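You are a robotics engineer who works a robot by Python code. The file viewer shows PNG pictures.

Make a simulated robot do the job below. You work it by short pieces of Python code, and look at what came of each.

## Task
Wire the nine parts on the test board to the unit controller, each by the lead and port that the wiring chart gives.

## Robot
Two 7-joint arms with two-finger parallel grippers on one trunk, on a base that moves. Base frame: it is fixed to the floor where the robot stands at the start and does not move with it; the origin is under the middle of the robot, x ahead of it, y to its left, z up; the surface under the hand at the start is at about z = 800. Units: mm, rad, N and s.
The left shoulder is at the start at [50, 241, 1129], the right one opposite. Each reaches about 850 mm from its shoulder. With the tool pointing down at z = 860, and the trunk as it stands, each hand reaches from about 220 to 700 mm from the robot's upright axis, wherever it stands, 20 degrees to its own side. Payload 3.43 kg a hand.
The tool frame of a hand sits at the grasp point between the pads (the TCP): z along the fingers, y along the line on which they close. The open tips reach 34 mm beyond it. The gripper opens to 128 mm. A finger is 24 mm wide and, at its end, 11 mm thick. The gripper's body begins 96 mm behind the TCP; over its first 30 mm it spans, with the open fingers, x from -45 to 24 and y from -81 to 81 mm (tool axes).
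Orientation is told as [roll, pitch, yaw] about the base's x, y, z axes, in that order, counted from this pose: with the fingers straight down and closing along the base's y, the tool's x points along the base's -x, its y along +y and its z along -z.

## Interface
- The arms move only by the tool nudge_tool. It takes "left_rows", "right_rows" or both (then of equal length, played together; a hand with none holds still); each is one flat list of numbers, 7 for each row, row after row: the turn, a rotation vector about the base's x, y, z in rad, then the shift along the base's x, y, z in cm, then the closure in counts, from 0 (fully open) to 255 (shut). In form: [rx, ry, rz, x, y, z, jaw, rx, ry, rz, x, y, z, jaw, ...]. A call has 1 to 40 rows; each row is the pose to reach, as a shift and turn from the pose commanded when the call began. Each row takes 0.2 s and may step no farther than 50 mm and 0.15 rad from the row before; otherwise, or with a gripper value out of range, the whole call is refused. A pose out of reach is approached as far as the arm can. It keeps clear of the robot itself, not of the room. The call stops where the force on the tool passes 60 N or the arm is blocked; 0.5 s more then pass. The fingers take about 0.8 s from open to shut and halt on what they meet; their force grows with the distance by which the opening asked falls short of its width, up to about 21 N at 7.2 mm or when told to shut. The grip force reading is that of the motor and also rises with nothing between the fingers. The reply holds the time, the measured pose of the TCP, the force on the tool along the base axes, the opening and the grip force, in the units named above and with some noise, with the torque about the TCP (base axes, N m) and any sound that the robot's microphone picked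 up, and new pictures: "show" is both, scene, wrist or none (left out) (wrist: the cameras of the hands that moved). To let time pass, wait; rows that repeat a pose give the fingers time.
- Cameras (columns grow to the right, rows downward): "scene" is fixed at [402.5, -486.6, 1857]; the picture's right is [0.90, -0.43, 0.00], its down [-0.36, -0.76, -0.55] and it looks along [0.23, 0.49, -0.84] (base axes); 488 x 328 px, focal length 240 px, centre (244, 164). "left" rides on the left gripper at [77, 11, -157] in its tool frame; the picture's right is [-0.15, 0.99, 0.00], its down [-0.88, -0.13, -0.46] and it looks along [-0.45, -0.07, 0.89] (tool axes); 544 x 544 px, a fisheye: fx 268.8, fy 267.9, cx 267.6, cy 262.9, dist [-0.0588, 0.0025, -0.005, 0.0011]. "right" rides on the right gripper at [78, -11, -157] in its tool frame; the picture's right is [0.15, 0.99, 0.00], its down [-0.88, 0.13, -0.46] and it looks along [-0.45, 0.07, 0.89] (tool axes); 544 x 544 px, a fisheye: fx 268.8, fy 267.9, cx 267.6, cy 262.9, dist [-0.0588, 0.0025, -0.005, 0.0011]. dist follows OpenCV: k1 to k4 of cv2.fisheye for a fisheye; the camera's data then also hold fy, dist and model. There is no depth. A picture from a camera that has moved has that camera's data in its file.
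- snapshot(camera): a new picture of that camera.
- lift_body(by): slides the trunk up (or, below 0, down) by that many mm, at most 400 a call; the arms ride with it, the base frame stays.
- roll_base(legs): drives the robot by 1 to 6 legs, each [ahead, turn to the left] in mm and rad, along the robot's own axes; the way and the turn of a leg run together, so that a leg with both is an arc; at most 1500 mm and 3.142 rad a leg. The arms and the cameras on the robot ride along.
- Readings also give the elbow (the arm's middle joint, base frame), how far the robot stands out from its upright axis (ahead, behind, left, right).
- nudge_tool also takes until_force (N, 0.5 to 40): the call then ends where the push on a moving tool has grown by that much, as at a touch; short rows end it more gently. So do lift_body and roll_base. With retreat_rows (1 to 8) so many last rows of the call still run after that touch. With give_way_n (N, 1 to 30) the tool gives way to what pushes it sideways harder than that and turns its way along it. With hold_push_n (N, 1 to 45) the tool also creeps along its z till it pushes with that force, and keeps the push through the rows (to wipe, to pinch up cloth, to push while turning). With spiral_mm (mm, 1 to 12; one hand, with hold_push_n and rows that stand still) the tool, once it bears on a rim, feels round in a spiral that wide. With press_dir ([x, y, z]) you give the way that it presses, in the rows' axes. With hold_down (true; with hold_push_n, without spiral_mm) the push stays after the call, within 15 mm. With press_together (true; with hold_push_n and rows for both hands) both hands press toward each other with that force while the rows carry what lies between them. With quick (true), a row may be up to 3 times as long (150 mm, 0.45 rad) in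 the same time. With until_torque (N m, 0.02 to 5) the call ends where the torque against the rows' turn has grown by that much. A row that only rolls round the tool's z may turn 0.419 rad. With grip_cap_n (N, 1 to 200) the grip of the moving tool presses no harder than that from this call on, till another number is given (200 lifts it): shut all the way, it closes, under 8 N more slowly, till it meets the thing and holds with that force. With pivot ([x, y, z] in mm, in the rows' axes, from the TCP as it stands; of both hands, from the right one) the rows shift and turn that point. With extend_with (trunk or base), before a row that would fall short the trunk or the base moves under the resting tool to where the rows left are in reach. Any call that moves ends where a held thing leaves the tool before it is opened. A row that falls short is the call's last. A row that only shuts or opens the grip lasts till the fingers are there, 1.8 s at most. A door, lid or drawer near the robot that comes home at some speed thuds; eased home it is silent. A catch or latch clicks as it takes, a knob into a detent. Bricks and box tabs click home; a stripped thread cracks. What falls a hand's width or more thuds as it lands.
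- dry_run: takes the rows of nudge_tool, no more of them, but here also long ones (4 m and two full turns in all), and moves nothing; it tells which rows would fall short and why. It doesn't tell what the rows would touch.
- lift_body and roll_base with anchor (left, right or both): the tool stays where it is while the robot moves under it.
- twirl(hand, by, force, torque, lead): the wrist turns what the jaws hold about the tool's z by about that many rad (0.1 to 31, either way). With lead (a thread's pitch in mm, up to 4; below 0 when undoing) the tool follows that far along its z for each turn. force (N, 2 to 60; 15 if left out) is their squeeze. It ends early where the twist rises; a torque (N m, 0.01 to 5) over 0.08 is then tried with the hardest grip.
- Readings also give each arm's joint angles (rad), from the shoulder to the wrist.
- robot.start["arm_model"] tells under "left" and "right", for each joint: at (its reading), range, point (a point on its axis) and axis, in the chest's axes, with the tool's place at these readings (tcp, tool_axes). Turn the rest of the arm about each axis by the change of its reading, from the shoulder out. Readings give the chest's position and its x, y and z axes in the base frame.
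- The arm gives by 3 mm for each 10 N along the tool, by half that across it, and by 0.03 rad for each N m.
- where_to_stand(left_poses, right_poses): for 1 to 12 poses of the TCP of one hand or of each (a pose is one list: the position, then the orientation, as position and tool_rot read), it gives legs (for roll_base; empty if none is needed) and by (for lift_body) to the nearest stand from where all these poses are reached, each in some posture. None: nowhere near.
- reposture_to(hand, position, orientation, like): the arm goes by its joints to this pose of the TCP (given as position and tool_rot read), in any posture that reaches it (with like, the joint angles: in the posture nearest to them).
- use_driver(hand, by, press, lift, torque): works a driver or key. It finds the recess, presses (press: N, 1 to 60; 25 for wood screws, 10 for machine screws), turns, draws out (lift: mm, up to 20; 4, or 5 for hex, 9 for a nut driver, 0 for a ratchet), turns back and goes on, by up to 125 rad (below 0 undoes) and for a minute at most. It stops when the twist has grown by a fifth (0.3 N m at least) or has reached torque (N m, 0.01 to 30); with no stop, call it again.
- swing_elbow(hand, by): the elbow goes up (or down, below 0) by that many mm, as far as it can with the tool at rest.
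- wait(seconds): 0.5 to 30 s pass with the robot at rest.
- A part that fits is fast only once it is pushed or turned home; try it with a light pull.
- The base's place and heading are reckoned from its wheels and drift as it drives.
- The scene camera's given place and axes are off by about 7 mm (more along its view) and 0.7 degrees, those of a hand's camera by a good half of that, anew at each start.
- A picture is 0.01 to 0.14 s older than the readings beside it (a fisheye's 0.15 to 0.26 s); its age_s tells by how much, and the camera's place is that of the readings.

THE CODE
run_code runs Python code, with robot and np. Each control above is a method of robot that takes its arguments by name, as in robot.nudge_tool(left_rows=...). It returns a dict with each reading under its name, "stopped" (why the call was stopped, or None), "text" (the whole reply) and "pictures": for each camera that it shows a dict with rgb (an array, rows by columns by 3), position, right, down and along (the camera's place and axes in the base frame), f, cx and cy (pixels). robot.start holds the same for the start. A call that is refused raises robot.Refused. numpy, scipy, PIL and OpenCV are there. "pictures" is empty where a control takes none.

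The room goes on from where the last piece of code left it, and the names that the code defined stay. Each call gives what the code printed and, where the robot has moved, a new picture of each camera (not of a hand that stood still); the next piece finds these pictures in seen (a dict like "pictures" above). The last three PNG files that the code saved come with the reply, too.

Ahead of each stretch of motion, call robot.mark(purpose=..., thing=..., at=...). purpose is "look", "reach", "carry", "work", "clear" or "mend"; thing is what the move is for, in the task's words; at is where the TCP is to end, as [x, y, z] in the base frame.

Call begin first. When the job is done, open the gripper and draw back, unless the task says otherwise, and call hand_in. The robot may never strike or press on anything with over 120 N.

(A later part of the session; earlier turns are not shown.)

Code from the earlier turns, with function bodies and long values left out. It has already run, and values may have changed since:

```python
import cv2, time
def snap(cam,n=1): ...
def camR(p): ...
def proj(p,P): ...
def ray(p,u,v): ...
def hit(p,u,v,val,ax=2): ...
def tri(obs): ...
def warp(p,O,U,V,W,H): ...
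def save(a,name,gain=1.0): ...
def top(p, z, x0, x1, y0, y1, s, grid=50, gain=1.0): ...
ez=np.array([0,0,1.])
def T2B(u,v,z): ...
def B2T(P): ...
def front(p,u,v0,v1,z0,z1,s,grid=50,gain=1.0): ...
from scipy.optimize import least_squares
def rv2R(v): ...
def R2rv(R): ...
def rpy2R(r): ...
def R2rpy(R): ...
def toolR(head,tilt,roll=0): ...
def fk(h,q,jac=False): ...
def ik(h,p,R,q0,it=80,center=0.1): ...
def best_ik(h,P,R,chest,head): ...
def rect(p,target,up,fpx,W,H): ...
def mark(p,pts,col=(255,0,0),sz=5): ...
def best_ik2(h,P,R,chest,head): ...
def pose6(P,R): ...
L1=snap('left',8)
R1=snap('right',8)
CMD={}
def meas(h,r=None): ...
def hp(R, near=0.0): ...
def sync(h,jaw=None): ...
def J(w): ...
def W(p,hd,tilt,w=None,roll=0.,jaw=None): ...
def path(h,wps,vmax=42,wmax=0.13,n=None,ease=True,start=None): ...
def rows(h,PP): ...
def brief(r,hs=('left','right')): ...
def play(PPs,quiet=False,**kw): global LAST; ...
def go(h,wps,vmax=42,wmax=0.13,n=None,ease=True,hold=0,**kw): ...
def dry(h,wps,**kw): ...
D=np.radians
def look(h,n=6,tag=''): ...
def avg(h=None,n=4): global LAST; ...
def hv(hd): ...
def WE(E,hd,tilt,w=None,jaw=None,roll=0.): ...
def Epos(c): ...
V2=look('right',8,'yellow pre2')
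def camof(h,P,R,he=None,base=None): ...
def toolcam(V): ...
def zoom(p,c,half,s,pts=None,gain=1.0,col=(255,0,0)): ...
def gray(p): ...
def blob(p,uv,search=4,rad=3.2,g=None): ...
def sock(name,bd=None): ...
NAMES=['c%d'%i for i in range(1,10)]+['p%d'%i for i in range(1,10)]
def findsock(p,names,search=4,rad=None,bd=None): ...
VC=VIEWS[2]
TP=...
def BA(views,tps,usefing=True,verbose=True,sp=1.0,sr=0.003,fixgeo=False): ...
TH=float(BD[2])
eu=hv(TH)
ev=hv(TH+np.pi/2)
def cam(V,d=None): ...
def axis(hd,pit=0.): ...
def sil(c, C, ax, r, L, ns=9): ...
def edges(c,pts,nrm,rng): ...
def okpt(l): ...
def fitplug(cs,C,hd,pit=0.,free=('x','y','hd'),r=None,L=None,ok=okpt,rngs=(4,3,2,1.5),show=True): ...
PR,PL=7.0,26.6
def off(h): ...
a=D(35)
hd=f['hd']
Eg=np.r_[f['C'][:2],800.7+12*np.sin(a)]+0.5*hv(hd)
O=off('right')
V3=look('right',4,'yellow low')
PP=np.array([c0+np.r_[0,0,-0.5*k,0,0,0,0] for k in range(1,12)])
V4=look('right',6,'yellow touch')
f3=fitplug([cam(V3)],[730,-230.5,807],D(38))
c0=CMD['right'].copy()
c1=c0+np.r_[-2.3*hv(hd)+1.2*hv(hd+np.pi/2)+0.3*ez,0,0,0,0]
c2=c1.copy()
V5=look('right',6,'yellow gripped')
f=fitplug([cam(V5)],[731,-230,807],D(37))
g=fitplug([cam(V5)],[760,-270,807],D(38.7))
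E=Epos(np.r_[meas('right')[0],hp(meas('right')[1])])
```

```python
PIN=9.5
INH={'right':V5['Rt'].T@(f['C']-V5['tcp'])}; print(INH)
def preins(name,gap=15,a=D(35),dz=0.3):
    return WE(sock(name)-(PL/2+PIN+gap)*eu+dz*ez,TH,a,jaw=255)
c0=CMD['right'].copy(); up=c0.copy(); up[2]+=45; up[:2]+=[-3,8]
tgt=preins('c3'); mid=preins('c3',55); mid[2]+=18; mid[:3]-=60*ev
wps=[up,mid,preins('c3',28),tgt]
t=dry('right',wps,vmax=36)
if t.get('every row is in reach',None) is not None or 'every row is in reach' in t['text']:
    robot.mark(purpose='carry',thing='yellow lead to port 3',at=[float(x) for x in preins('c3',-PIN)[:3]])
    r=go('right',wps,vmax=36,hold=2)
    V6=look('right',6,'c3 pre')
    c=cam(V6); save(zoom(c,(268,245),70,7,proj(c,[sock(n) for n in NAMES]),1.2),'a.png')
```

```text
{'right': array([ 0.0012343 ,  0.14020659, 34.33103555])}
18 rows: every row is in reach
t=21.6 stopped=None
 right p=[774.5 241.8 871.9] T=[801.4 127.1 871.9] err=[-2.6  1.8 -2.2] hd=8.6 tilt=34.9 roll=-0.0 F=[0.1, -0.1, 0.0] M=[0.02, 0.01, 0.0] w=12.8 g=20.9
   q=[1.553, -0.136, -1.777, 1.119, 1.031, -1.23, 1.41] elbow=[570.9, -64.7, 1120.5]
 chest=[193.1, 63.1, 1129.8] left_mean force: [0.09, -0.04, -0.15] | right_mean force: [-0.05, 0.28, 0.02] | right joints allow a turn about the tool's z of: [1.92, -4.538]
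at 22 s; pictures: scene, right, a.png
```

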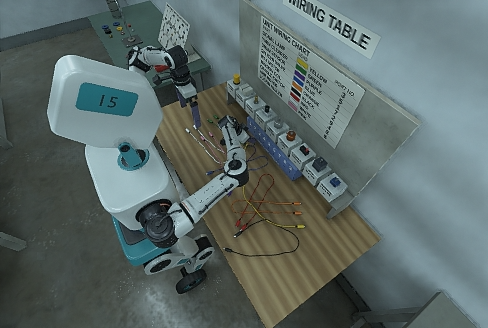

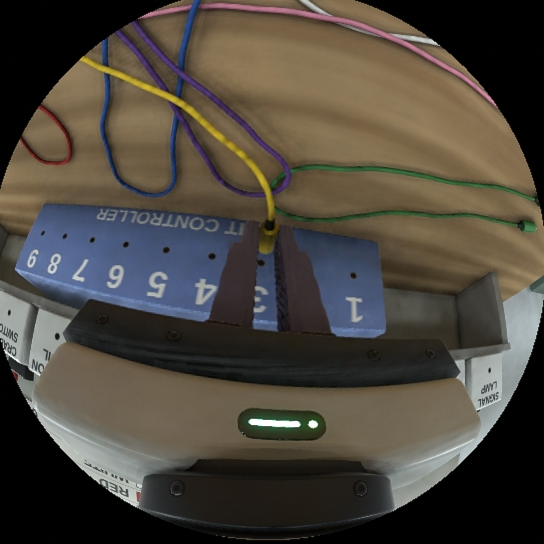

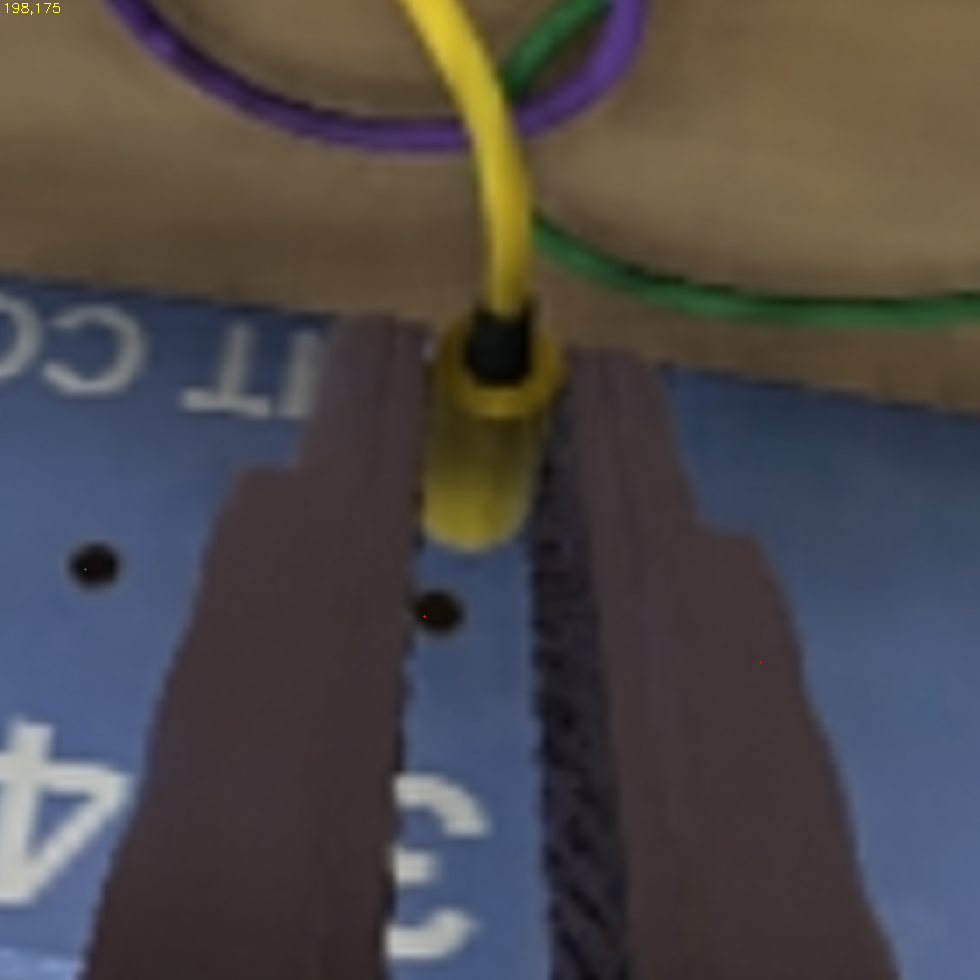

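```python
def pnp(V,names=NAMES,search=4,verbose=True):
    V['dv']=np.zeros(6)
    for it,(se,fs) in enumerate([(search,1.0),(2,0.25)]):
        obs=findsock(cam(V),names,se)
        if it==1:
            c=cam(V); obs={k:v for k,v in obs.items() if np.linalg.norm(proj(c,sock(k))-v)<1.2}
        X=np.array([sock(k) for k in obs]); U=np.array(list(obs.values()))
        res=lambda d: np.r_[(proj(cam(V,d),X)-U).ravel()/0.15,d[:3]/3,d[3:]/0.004]
        s=least_squares(res,V['dv'],loss='cauchy',f_scale=fs/0.15,x_scale=[1,1,1,.003,.003,.003]); V['dv']=s.x
    V['obs']=obs
    if verbose: print('dv',np.round(s.x,4),{k:np.round(proj(cam(V),sock(k))-v,2).tolist() for k,v in obs.items()})
    return s.x
pnp(V6)
o=BA([R1,VC,V2,L1,V6],TP,True)
S=snap('scene',6); save(top(S,803,380,920,-560,620,1.3,gain=1.3),'a.png')
```

```text
dv [ 2.2648 -1.0218 -0.5005  0.0002 -0.0016 -0.0013] {'c1': [0.0, 0.04], 'c3': [0.38, 0.17], 'c4': [-0.07, 0.03], 'c5': [-0.09, -0.01], 'c6': [0.01, 0.03], 'c7': [-0.07, -0.03], 'c8': [0.02, -0.03], 'c9': [-0.0, 0.01], 'p1': [0.01, -0.5], 'p6': [1.15, -0.4]}
left [-0.2755  1.3285 -2.5204 -0.0001 -0.0067 -0.0048] +- [2.0236 2.1693 2.0549 0.0036 0.0042 0.0038]
right [-1.5882  1.11   -0.7666  0.0015 -0.0054 -0.0029] +- [0.6548 0.4749 0.9739 0.0019 0.0028 0.0018]
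bd [845.5233 161.9518   0.1478 845.63    43.9985   0.0505   0.0703 106.1215  95.0556] +- [1.029 0.713 0.002 0.935 0.02  0.35  0.165 0.145 0.105] T [860.06357284  37.79762078 845.63000485]
zt 806.7501082389907 1.0962884398278894 fg [1.51752815 0.51661526 0.04227452] [0.25633785 0.68541577 0.29408644]
high [-0.7661  0.0215 -0.1994  0.0005  0.0002  0.0026] rms 0.08 [ 0.   0.3 -0.   0.5 -0.   0.  -0.5 -0.1  0.2  0.1  0.2 -0.1]
chart [ 0.1436  0.2323  0.4088 -0.0001  0.0011 -0.0001] rms 0.04 [ 0.2 -0.3 -0.2 -0.3]
yellow pre2 [-0.0431 -0.0757 -0.3023 -0.0002 -0.0024  0.0001] rms 0.02 [ 0.  -0.1  0.1 -0.2 -0.2  0.2  0.2  0.7 -0.  -0.2 -0.1 -0.1]
high [ 0.0128  0.2136  0.3778 -0.0001 -0.0012  0.001 ] rms 0.05 []
c3 pre [ 0.6393 -0.3949 -0.2799 -0.0003  0.0005 -0.0009] rms 0.09 []
fing [ 0.2 -0.3 -0.2  0.5 -0.   0.  -0.1  0.7  0.1 -0.3  0.  -0.3]
{'yA': [716.0, -241.0], 'yB': [744.9, -280.2], 'oA': [815.9, -153.1], 'oB': [795.8, -196.6], 'rA': [552.1, -123.9], 'rB': [580.1, -170.3]}
at 22 s; pictures: a.png
```

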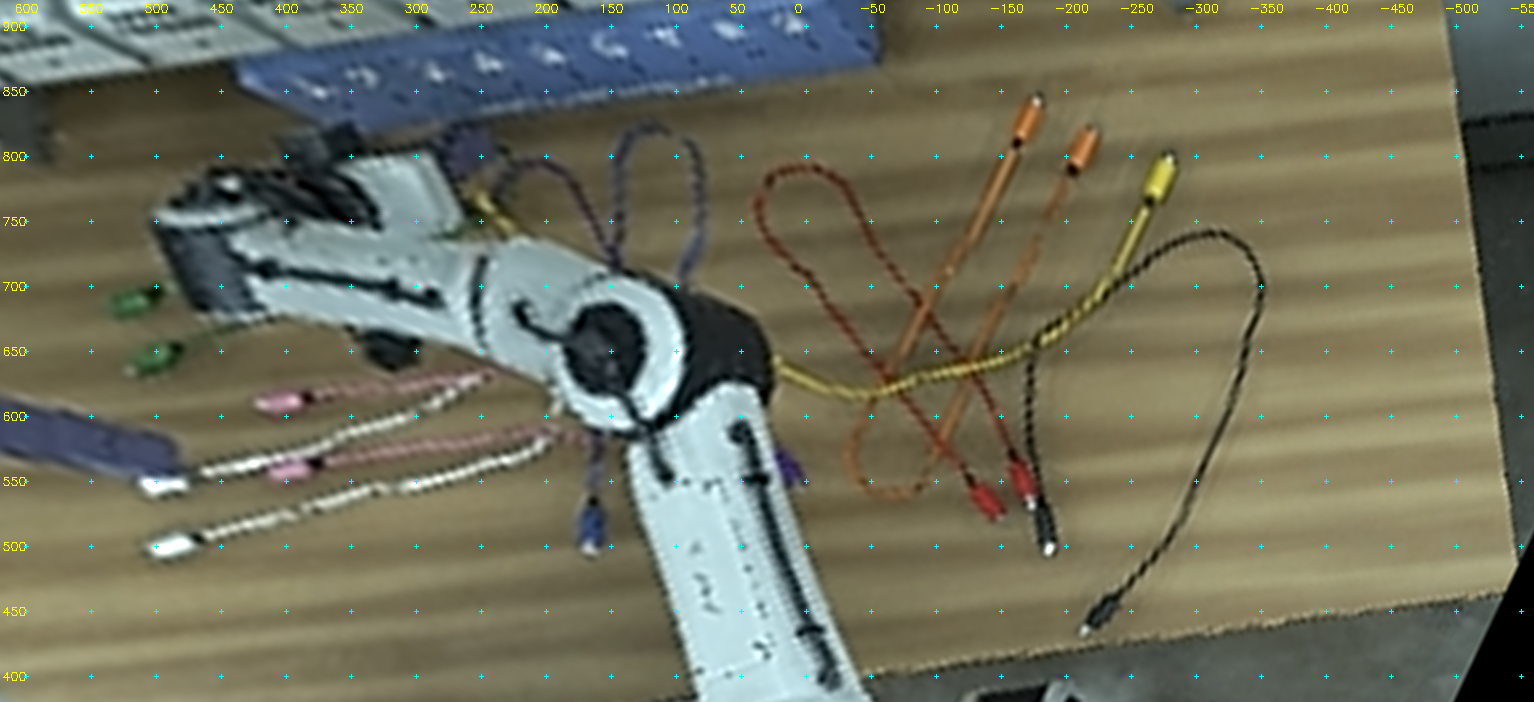

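```python
HE=o[0]; BD=o[1].copy(); BD[4:]=[44,0,0,106,95]; TH=float(BD[2]); eu=hv(TH); ev=hv(TH+np.pi/2)
def inhand(V,a=D(35),hz=-0.3,free=('x','y','pit'),x0=0.,show=True):
    # frame: origin at fingertip centre E, x along the level plug, z up, tool tilted by a
    Rt=toolR(0,a); c=camof(V['hand'],-34*Rt[:,2],Rt,base=V); sy=np.sign(c['position'][1])
    pts,nrm,lab=sil(c,np.array([0,0,hz]),axis(0),PR,PL); bad=[l[1] for p,l in zip(pts,lab) if l[0]=='side' and np.sign(p[1])==sy][0]
    ok=lambda l: (l[1]!=bad) if l[0]=='side' else (l[1]>0 and abs(l[2])<1.0)
    return c,ok
def fit_inhand(V,a=D(35),hz=-0.3,x0=0.,show=True,free=('x','y','pit')):
    c,ok=inhand(V,a,hz); par=dict(x=x0,y=0.,z=hz,hd=0.,pit=0.)
    def geo(p):
        C=np.array([p['x'],p['y'],p['z']]); ax=axis(p['hd'],p['pit']); pts,nrm,lab=sil(c,C,ax,PR,PL)
        k=np.array([ok(l) for l in lab]); pts=list(pts[k]);nrm=list(nrm[k])
        # upper rim of the boot where it meets the body's rear face
        e2=np.cross(ez,ax); e2/=np.linalg.norm(e2); e1=np.cross(ax,e2)
        for an in np.linspace(-1.3,1.3,9):
            n=e1*np.cos(an)+e2*np.sin(an); pts.append(C-ax*PL/2+BR*n); nrm.append(n)
        return np.array(pts),np.array(nrm)
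    for rng in (4,3,2,1.5):
        pts,nrm=geo(par); e,n,w=edges(c,pts,nrm,rng)
        def res(x):
            p=dict(par); p.update(zip(free,x)); return ((proj(c,geo(p)[0])-e)*n).sum(1)*w
        s=least_squares(res,[par[k] for k in free],loss='cauchy',f_scale=rng/5,x_scale='jac'); par.update(zip(free,s.x))
    par['rms']=float(np.sqrt(np.mean(s.fun**2))); C=np.array([par['x'],par['y'],par['z']]); par['C']=C
    par['tip']=C+axis(par['hd'],par['pit'])*(PL/2+PIN)
    cc=proj(c,C); im=zoom(c,cc,30,8,proj(c,geo(par)[0]),1.3); x0=int(round(cc[0]))-30;y0=int(round(cc[1]))-30
    for q,ww in zip(e,w):
        if ww>0: cv2.circle(im,(int(round((q[0]-x0)*8)),int(round((q[1]-y0)*8))),1,(0,255,255),-1)
    par['im']=im
    if show: print('in hand',{k:round(float(np.degrees(v) if k in('hd','pit') else v),2) for k,v in par.items() if k not in('im','C','tip')},'tip',np.round(par['tip'],2))
    return par
BR=3.8
g5=fit_inhand(V5); g6=fit_inhand(V6)
cf=camof('right',-34*toolR(0,D(35))[:,2],toolR(0,D(35)),base=V4)
g4=fitplug([cf],[0,1,-0.3],0); g4b=fit_inhand(V4)
save(np.hstack([g5['im'],g6['im'],g4b['im']]),'a.png')
pnp(V6)
def tiperr(V,g,name,a=D(35)):
    Rt=rv2R(V['dv'][3:])@V['Rt']; P=V['tcp']+V['dv'][:3]
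    tip=P+Rt@(toolR(0,a).T@g['tip']+[0,0,34]); ax=Rt@toolR(0,a).T@axis(g['hd'],g['pit'])
    e=tip-sock(name); e=np.array([e@eu,e@ev,e[2]])
    print('tip - socket (in, left, up)',np.round(e,2),'axis yaw/pitch deg',np.round(np.degrees([ax@ev,ax[2]]),1)); return e
e=tiperr(V6,g6,'c3')
```

```text
in hand {'x': -0.46, 'y': -0.04, 'z': -0.3, 'hd': 0.0, 'pit': 2.69, 'rms': 0.37} tip [22.32 -0.04  0.77]
in hand {'x': -0.73, 'y': -0.02, 'z': -0.3, 'hd': 0.0, 'pit': 2.34, 'rms': 0.48} tip [22.05 -0.02  0.63]
{'x': -2.08, 'y': 1.18, 'z': -0.3, 'hd': 0.46, 'pit': 0.0, 'r': 7.0, 'L': 26.6, 'rms': 0.26}
in hand {'x': -2.7, 'y': 1.11, 'z': -0.3, 'hd': 0.0, 'pit': 2.21, 'rms': 0.13} tip [20.09  1.11  0.58]
dv [ 0.737  -0.4336 -0.3712 -0.0003 -0.     -0.001 ] {'c1': [0.04, -0.04], 'c3': [0.4, 0.12], 'c4': [-0.06, -0.0], 'c5': [-0.08, -0.02], 'c6': [0.01, 0.04], 'c7': [-0.07, -0.02], 'c8': [0.03, 0.01], 'c9': [0.0, 0.05], 'p1': [-0.04, -0.03], 'p6': [0.01, -0.12]}
tip - socket (in, left, up) [-16.32   0.87  -1.4 ] axis yaw/pitch deg [0.  2.2]
at 22 s; pictures: a.png
```

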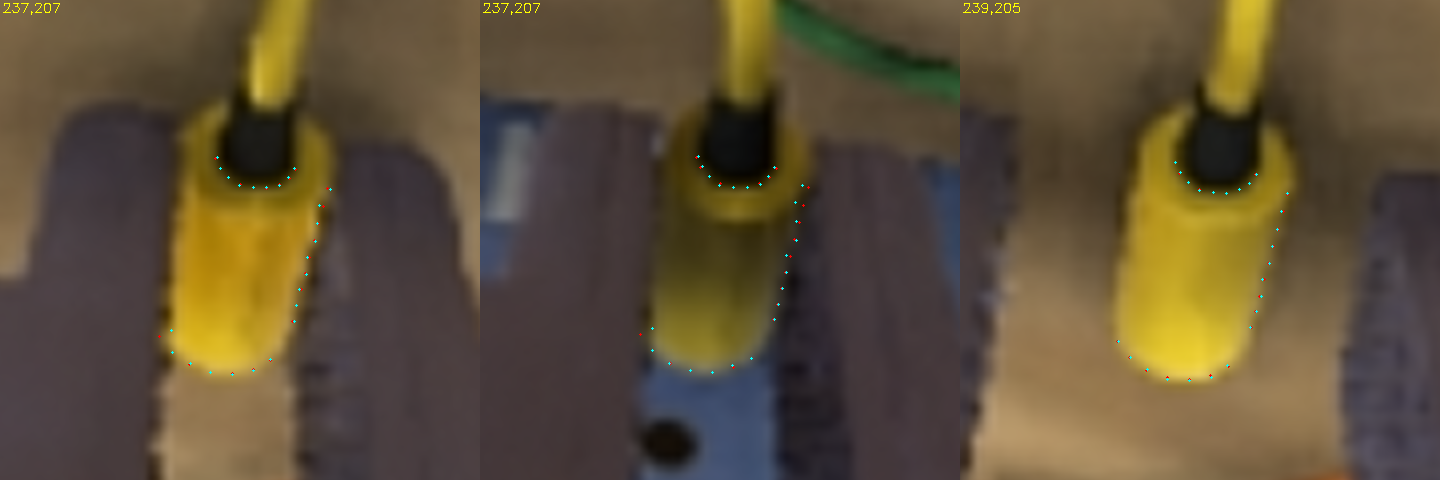

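```python
for L_ in [27.6,28,28.4]:
    PL=L_; g=fit_inhand(V4)
PL=28.0
g6=fit_inhand(V6); e=tiperr(V6,g6,'c3')
def shift(h,din,dl,dz,**kw):
    c=CMD[h].copy(); c[:3]+=din*eu+dl*ev+dz*ez; return c
r=go('right',[shift('right',-e[0]-3.5,-e[1],-e[2])],vmax=8,hold=2)
V7=look('right',6,'c3 near'); pnp(V7,[n for n in NAMES if n not in('c3','c2')]); g7=fit_inhand(V7); e=tiperr(V7,g7,'c3')
c=cam(V7); save(zoom(c,(268,245),40,12,proj(c,[sock(n) for n in NAMES]),1.2),'a.png')
```

```text
in hand {'x': -2.77, 'y': 1.1, 'z': -0.3, 'hd': 0.0, 'pit': 0.72, 'rms': 0.14} tip [20.53  1.1  -0.01]
in hand {'x': -2.79, 'y': 1.09, 'z': -0.3, 'hd': 0.0, 'pit': 0.17, 'rms': 0.14} tip [20.71  1.09 -0.23]
in hand {'x': -2.81, 'y': 1.09, 'z': -0.3, 'hd': 0.0, 'pit': -0.36, 'rms': 0.15} tip [20.89  1.09 -0.45]
in hand {'x': -0.84, 'y': -0.0, 'z': -0.3, 'hd': 0.0, 'pit': 0.28, 'rms': 0.49} tip [22.66 -0.   -0.18]
tip - socket (in, left, up) [-15.72   0.89  -2.22] axis yaw/pitch deg [0.  0.2]
t=23.1 stopped=None
 right p=[787.7 242.1 875.2] T=[814.8 123.5 875.2] err=[-1.6  1.2 -1.1] hd=8.6 tilt=34.9 roll=-0.0 F=[-1.0, -0.8, -0.5] M=[0.0, -0.01, 0.04] w=12.8 g=21.2
   q=[1.548, -0.147, -1.765, 1.056, 1.042, -1.213, 1.358] elbow=[570.3, -61.0, 1119.5]
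 chest=[193.1, 63.1, 1129.8] left_mean force: [-0.4, 0.13, -0.16] | right_mean force: [0.31, 0.3, -0.06] | right joints allow a turn about the tool's z of: [1.92, -4.363]
dv [ 1.0835 -0.8762 -0.7536  0.0002  0.0004 -0.0009] {'c1': [0.1, 0.06], 'c4': [-0.1, 0.02], 'c5': [0.04, -0.02], 'c6': [-0.02, 0.03], 'c7': [-0.01, -0.04], 'c8': [0.01, 0.0], 'c9': [-0.02, 0.05], 'p1': [-0.04, -0.05], 'p6': [0.03, -0.08]}
in hand {'x': -0.81, 'y': -0.0, 'z': -0.3, 'hd': 0.0, 'pit': 0.12, 'rms': 0.48} tip [22.69 -0.   -0.25]
tip - socket (in, left, up) [-2.32 -1.22  0.62] axis yaw/pitch deg [ 0. -0.]
at 23 s; pictures: scene, right, a.png
```

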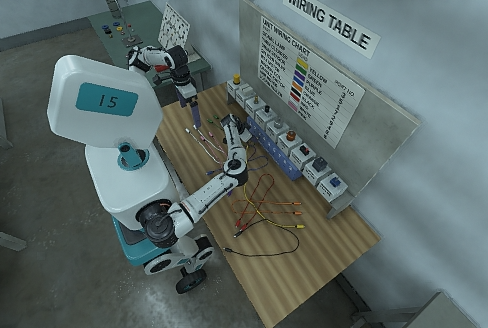

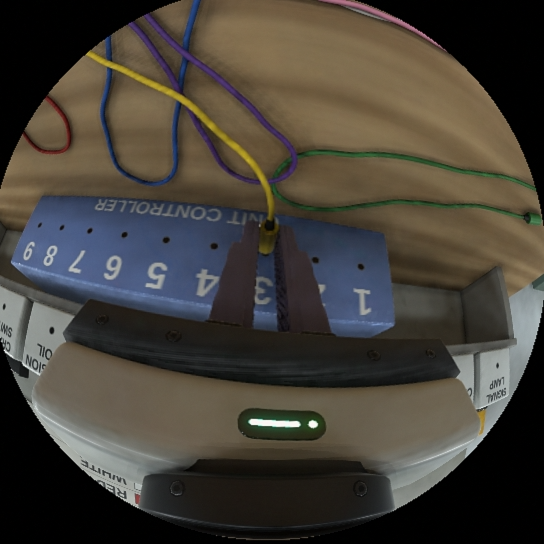

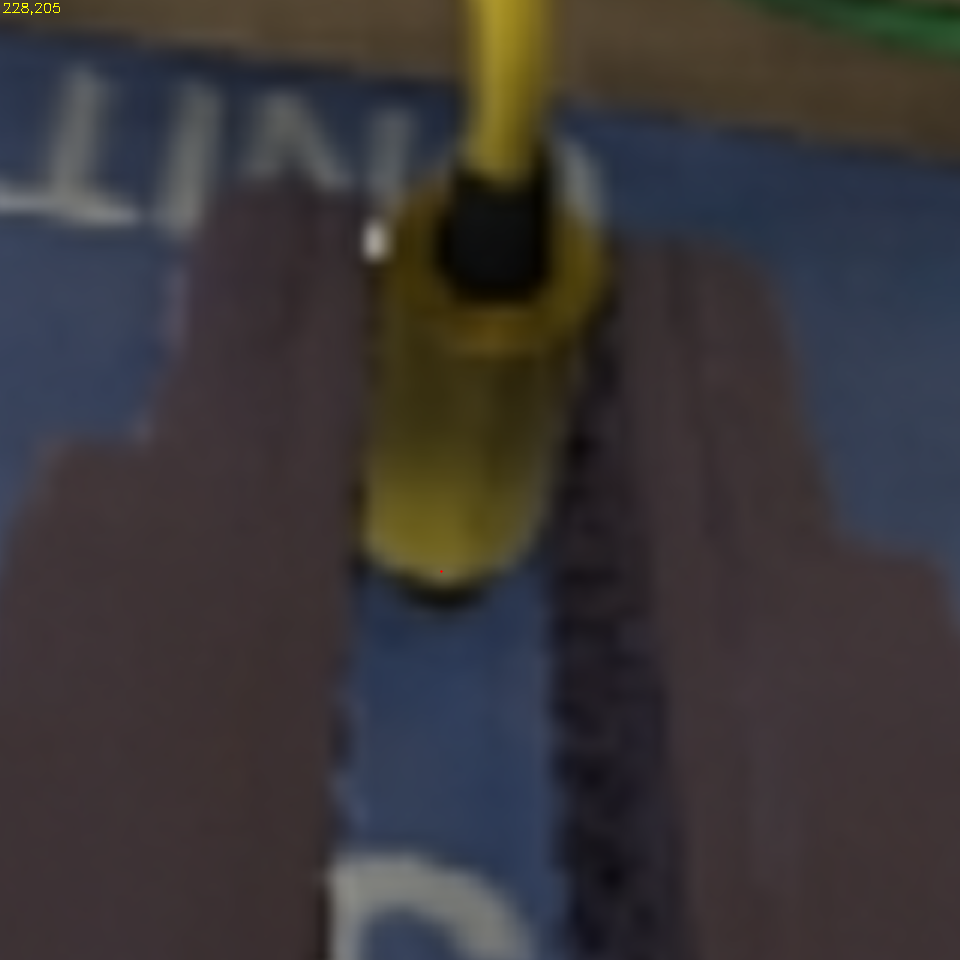

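```python
PIN=8.0
robot.mark(purpose='work',thing='press the yellow plug into port 3',at=[float(x) for x in preins('c3',-PIN)[:3]])
r=go('right',[shift('right',2.0,1.1,-0.7)],n=1,hold=2)
V8=look('right',4,'c3 touch'); pnp(V8,[n for n in NAMES if n not in('c3','c2')]); g8=fit_inhand(V8); e=tiperr(V8,g8,'c3')
r=play({'right':np.array([CMD['right']]*5)},hold_push_n=15,spiral_mm=2.5,press_dir=[float(x) for x in eu])
print(r['text'])
V9=look('right',4,'c3 in'); pnp(V9,[n for n in NAMES if n not in('c3','c2')]); g9=fit_inhand(V9); e=tiperr(V9,g9,'c3')
c=cam(V9); save(zoom(c,(268,245),40,12,proj(c,[sock(n) for n in NAMES]),1.2),'a.png')
```

```text
t=23.9 stopped=None
 right p=[790.3 241.6 874.5] T=[817.3 122.6 874.5] err=[-0.8 -0.7 -1.1] hd=8.5 tilt=34.9 roll=-0.1 F=[0.4, 0.8, 0.4] M=[0.0, 0.01, 0.03] w=12.8 g=20.9
   q=[1.546, -0.154, -1.763, 1.04, 1.044, -1.21, 1.349] elbow=[568.1, -61.3, 1118.0]
 chest=[193.1, 63.0, 1129.8] left_mean force: [0.21, 0.03, 0.02] | right_mean force: [-0.27, 0.57, -0.51] | right joints allow a turn about the tool's z of: [1.92, -4.363]
dv [ 0.5744  0.6571 -0.0456 -0.0001  0.0004 -0.0014] {'c1': [0.1, 0.04], 'c4': [-0.01, -0.01], 'c5': [-0.02, -0.03], 'c6': [-0.01, 0.03], 'c7': [-0.03, 0.0], 'c8': [0.01, 0.04], 'c9': [-0.01, 0.03], 'p1': [-0.06, -0.03], 'p6': [0.01, -0.1]}
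in hand {'x': -0.96, 'y': -0.06, 'z': -0.3, 'hd': 0.0, 'pit': -0.04, 'rms': 0.32} tip [21.04 -0.06 -0.31]
tip - socket (in, left, up) [-1.75 -0.65  0.56] axis yaw/pitch deg [-0.  -0.2]
t=27.8 stopped=stopped in row 5 (right hand): it sank and bears again, or is held from two sides; the commanded pose is now the measured one
 right p=[802.8 245.4 877.8] T=[830.2 124.5 877.8] err=[11.7  3.1  2.2] hd=7.9 tilt=29.7 roll=-1.5 F=[-2.7, -0.8, 2.7] M=[0.0, -0.04, 0.02] w=12.8 g=21.4
   q=[1.531, -0.241, -1.703, 0.806, 1.14, -1.239, 1.155] elbow=[557.9, -35.6, 1113.3]
 chest=[192.8, 63.1, 1129.8] left_mean force: [-0.02, 0.0, 0.06] | right_mean force: [-7.27, -2.13, 0.79] | right joints allow a turn about the tool's z of: [1.92, -4.189] | the right tool went since the first touch: [8.1, 2.5, 2.3] | heard: snap | stopped in row 5 (right hand): it sank and bears again, or is held from two sides; the commanded pose is now the measured one
time_s: 27.8
left_position: [503.3, 268.8, 1159.6]
left_tool_rot: [-0.002, 0.0, 0.145]
left_force: [-0.4, -0.2, 0.6]
left_mean force: [-0.02, 0.0, 0.06]
left_torque: [0.04, -0.01, 0.0]
left_grip_width: 128.1
left_gripper_force: 0.0
left_joint angles: [2.133, 0.688, -1.34, 1.85, 2.199, -1.969, 1.349]
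left_elbow: [391.5, 520.7, 1270.0]
right_position: [802.8, 245.4, 877.8]
right_tool_rot: [-0.031, -0.519, 0.154]
right_force: [-2.7, -0.8, 2.7]
right_mean force: [-7.27, -2.13, 0.79]
right_torque: [0.0, -0.04, 0.02]
right_grip_width: 12.8
right_gripper_force: 21.4
right_joint angles: [1.531, -0.241, -1.703, 0.806, 1.14, -1.239, 1.155]
right_elbow: [557.9, -35.6, 1113.3]
right joints allow a turn about the tool's z of: [1.92, -4.189]
the right tool went since the first touch: [8.1, 2.5, 2.3]
trunk travel left (down, up): [-301.0, 100.0]
robot x, y, heading: [193.6, 63.2, 0.14]
stands out: [656.0, 280.0, 488.0, 302.0]
chest position: [192.8, 63.1, 1129.8]
chest axes: [[0.9898, 0.1425, 0.0005], [-0.1425, 0.9898, 0.0], [-0.0005, 0.0, 1.0]]
heard: snap
stopped in row 5 (right hand): it sank and bears again, or is held from two sides; the commanded pose is now the measured one
dv [-0.2853  0.3643 -1.1796  0.0005 -0.0016 -0.0002] {'c1': [0.1, 0.02], 'c4': [0.02, 0.04], 'c5': [-0.06, -0.01], 'c6': [-0.02, -0.03], 'c7': [-0.01, 0.02], 'c8': [-0.0, 0.05], 'c9': [0.03, 0.01], 'p1': [-0.01, -0.02], 'p2': [-0.04, -0.03], 'p6': [-0.02, -0.08]}
in hand {'x': -0.75, 'y': -0.09, 'z': -0.3, 'hd': 0.0, 'pit': 1.07, 'rms': 0.34} tip [21.24 -0.09  0.11]
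tip - socket (in, left, up) [ 7.88 -0.05 -0.29] axis yaw/pitch deg [-0.6 -4.1]
at 28 s; pictures: scene, right, a.png
```

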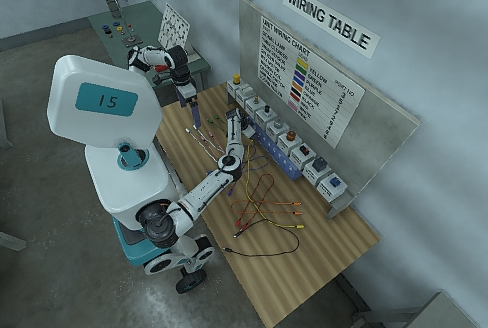

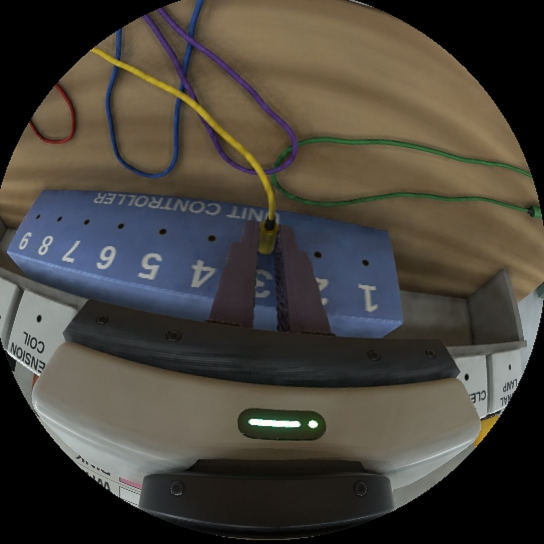

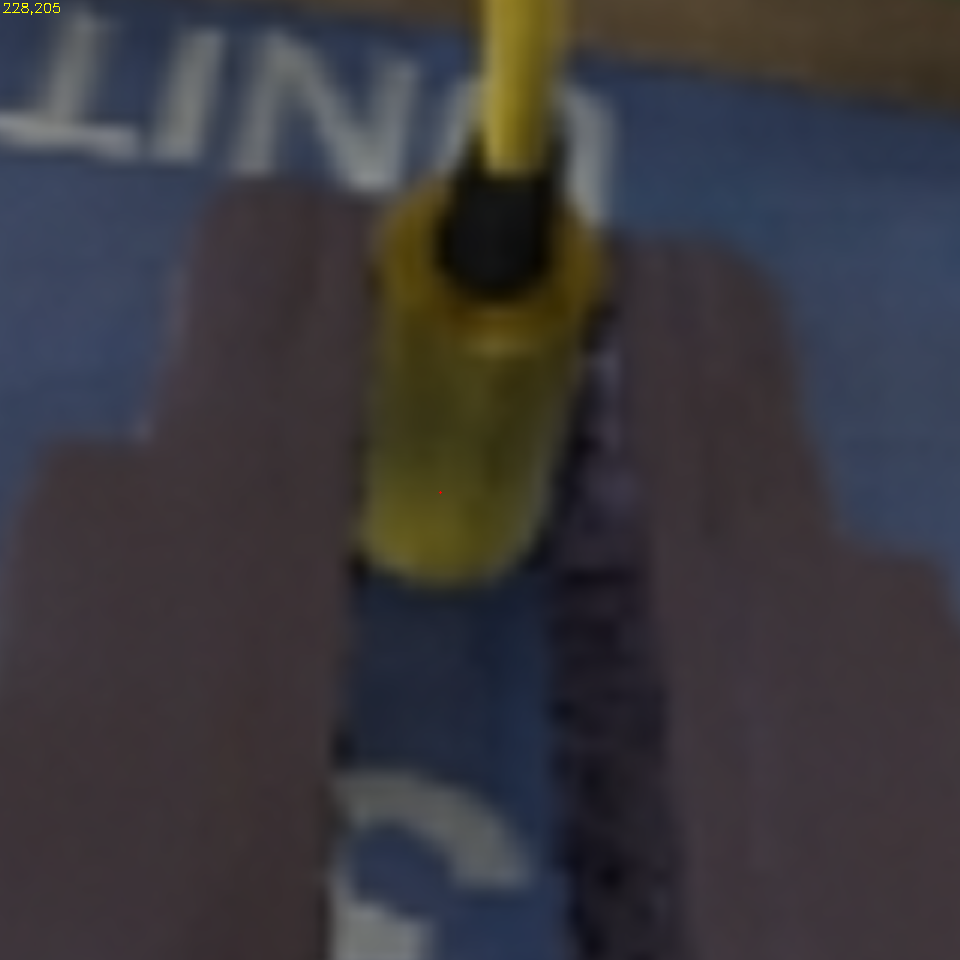

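```python
robot.mark(purpose='work',thing='light pull on the yellow plug in port 3',at=[float(x) for x in CMD['right'][:3]-2*eu])
PP=np.array([shift('right',-d,0,0) for d in [0.6,1.2,1.6,1.6,1.6]])
r=play({'right':PP})
V10=look('right',4,'c3 pull'); pnp(V10,[n for n in NAMES if n not in('c3','c2')],verbose=False); g=fit_inhand(V10); e=tiperr(V10,g,'c3')
```

```text
t=28.8 stopped=None
 right p=[802.6 245.3 877.6] T=[830.  124.4 877.6] err=[ 1.4  0.1 -0.2] hd=8.0 tilt=30.1 roll=-1.4 F=[2.4, 1.9, 2.8] M=[0.08, -0.15, 0.09] w=12.8 g=21.1
   q=[1.531, -0.234, -1.707, 0.824, 1.133, -1.237, 1.169] elbow=[556.9, -36.0, 1110.9]
 chest=[193.2, 63.2, 1129.8] left_mean force: [-0.02, -0.24, 0.14] | right_mean force: [2.21, 1.72, 1.95] | right joints allow a turn about the tool's z of: [1.92, -4.189]
in hand {'x': -0.85, 'y': -0.08, 'z': -0.3, 'hd': 0.0, 'pit': 1.13, 'rms': 0.25} tip [21.14 -0.08  0.13]
tip - socket (in, left, up) [ 7.79 -0.04 -0.23] axis yaw/pitch deg [-0.5 -3.7]
at 29 s; pictures: scene
```

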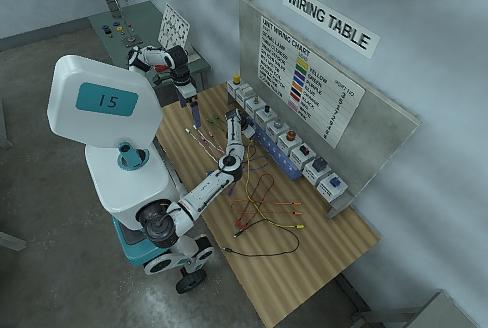

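```python
q=rect(cam(V4),[625,-95,803],[0,0,1],1100,1100,600); save(q['rgb'],'a.png',1.2)
q=rect(cam(V10),[700,170,803],[0,0,1],500,1300,800); save(q['rgb'],'b.png',1.3)
save(top(cam(V6),802,560,830,20,420,3.5,grid=0,gain=1.3),'c.png')
```

```text
at 29 s; pictures: a.png, b.png, c.png
```

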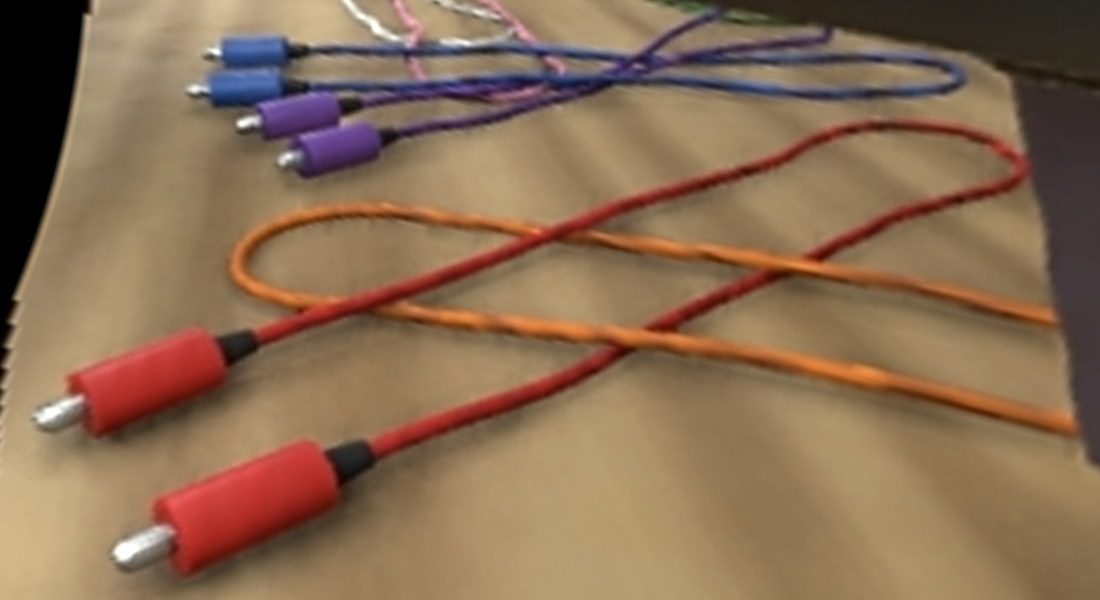

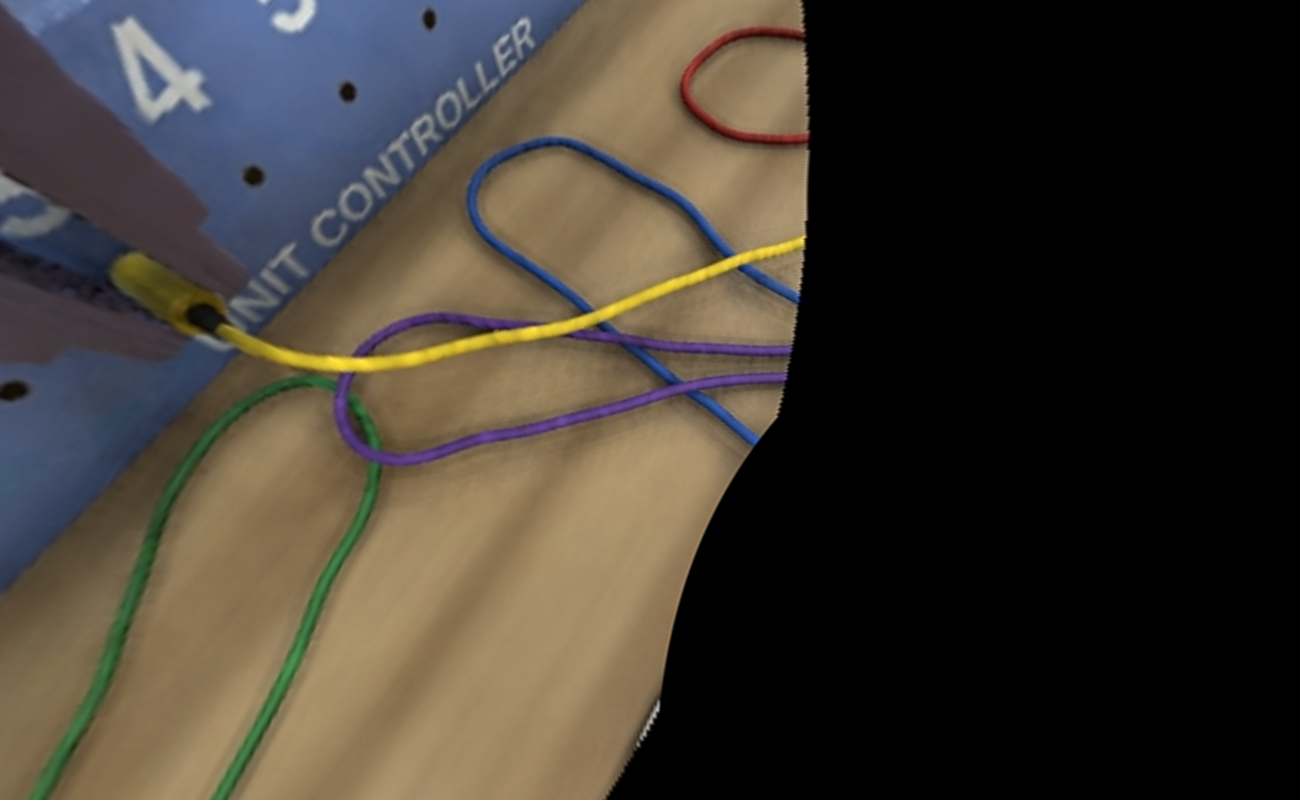

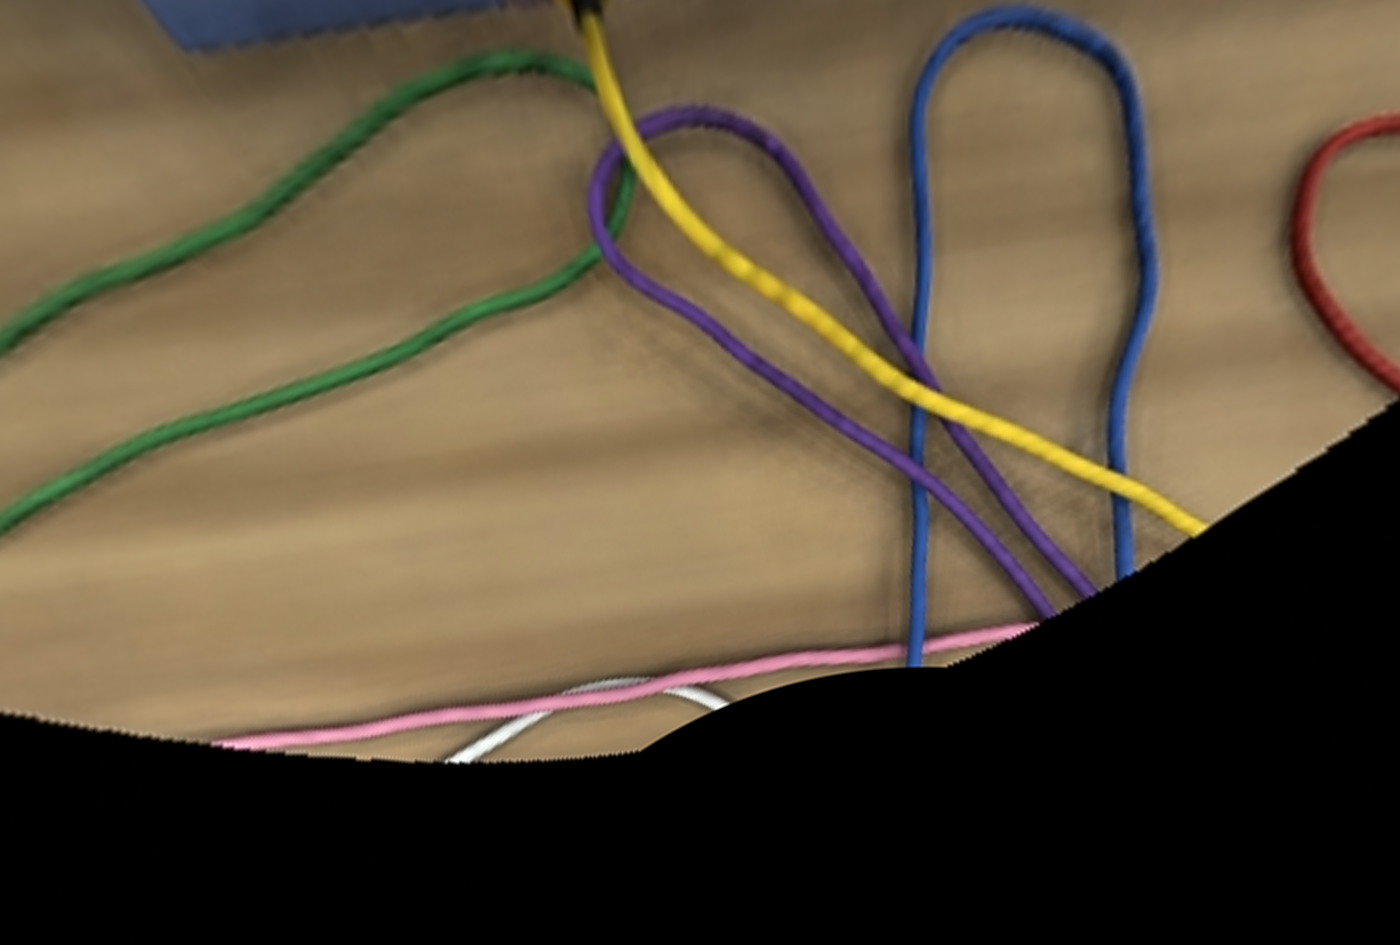

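```python
def release(h,back=(38,30),w=26):
    c=CMD[h].copy(); c[6]=J(w); c[:3]+=0.8*eu
    robot.mark(purpose='clear',thing='let go of the plug',at=[float(x) for x in c[:3]-back[0]*eu+back[1]*ez])
    r=play({h:np.array([c,c,c])},quiet=True); print('opened',r[h+'_grip_width'],r[h+'_force'])
    c=c.copy(); c[:3]+=-back[0]*eu*0.6+back[1]*ez*1.3
    return c
b=release('right')
hd=D(-22); a=D(35); C=np.array([786,-270,807.])
pre=WE(C+[0,0,45]-14*hv(hd),hd,a,36)
m1=W(T2B(760,40,950),D(4),a,36); m2=W([735,-170,935],D(-15),a,36)
robot.mark(purpose='reach',thing='yellow lead, second plug',at=[float(x) for x in WE(C,hd,a,30)[:3]])
r=go('right',[b,m1,m2,pre],hold=2)
V=look('right',6,'yB pre')
S=snap('scene',6); save(top(S,803,380,920,-560,620,1.3,gain=1.3),'a.png')
save(top(cam(V),803,560,880,-380,0,3,gain=1.2),'b.png')
q=rect(cam(V),sock('c3'),[0,0,1],1200,700,400); save(q['rgb'],'c.png',1.2)
```

```text
opened 25.8 [0.0, -0.2, -0.1]
t=33.9 stopped=None
 right p=[ 754.7 -257.9  877.8] T=[ 708.5 -366.2  877.8] err=[-0.2 -0.4 -2.1] hd=-22.1 tilt=35.1 roll=0.0 F=[-0.2, -0.1, 0.3] M=[-0.04, -0.04, 0.06] w=35.7 g=0.0
   q=[1.644, 1.22, -1.847, 2.019, 0.88, -1.271, 1.491] elbow=[441.8, -433.7, 1130.6]
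 chest=[193.7, 63.3, 1128.2] left_mean force: [-0.63, 0.01, -0.13] | right_mean force: [0.57, 0.03, -0.02] | right joints allow a turn about the tool's z of: [1.571, -4.712]
at 34 s; pictures: scene, right, a.png, b.png, c.png
```

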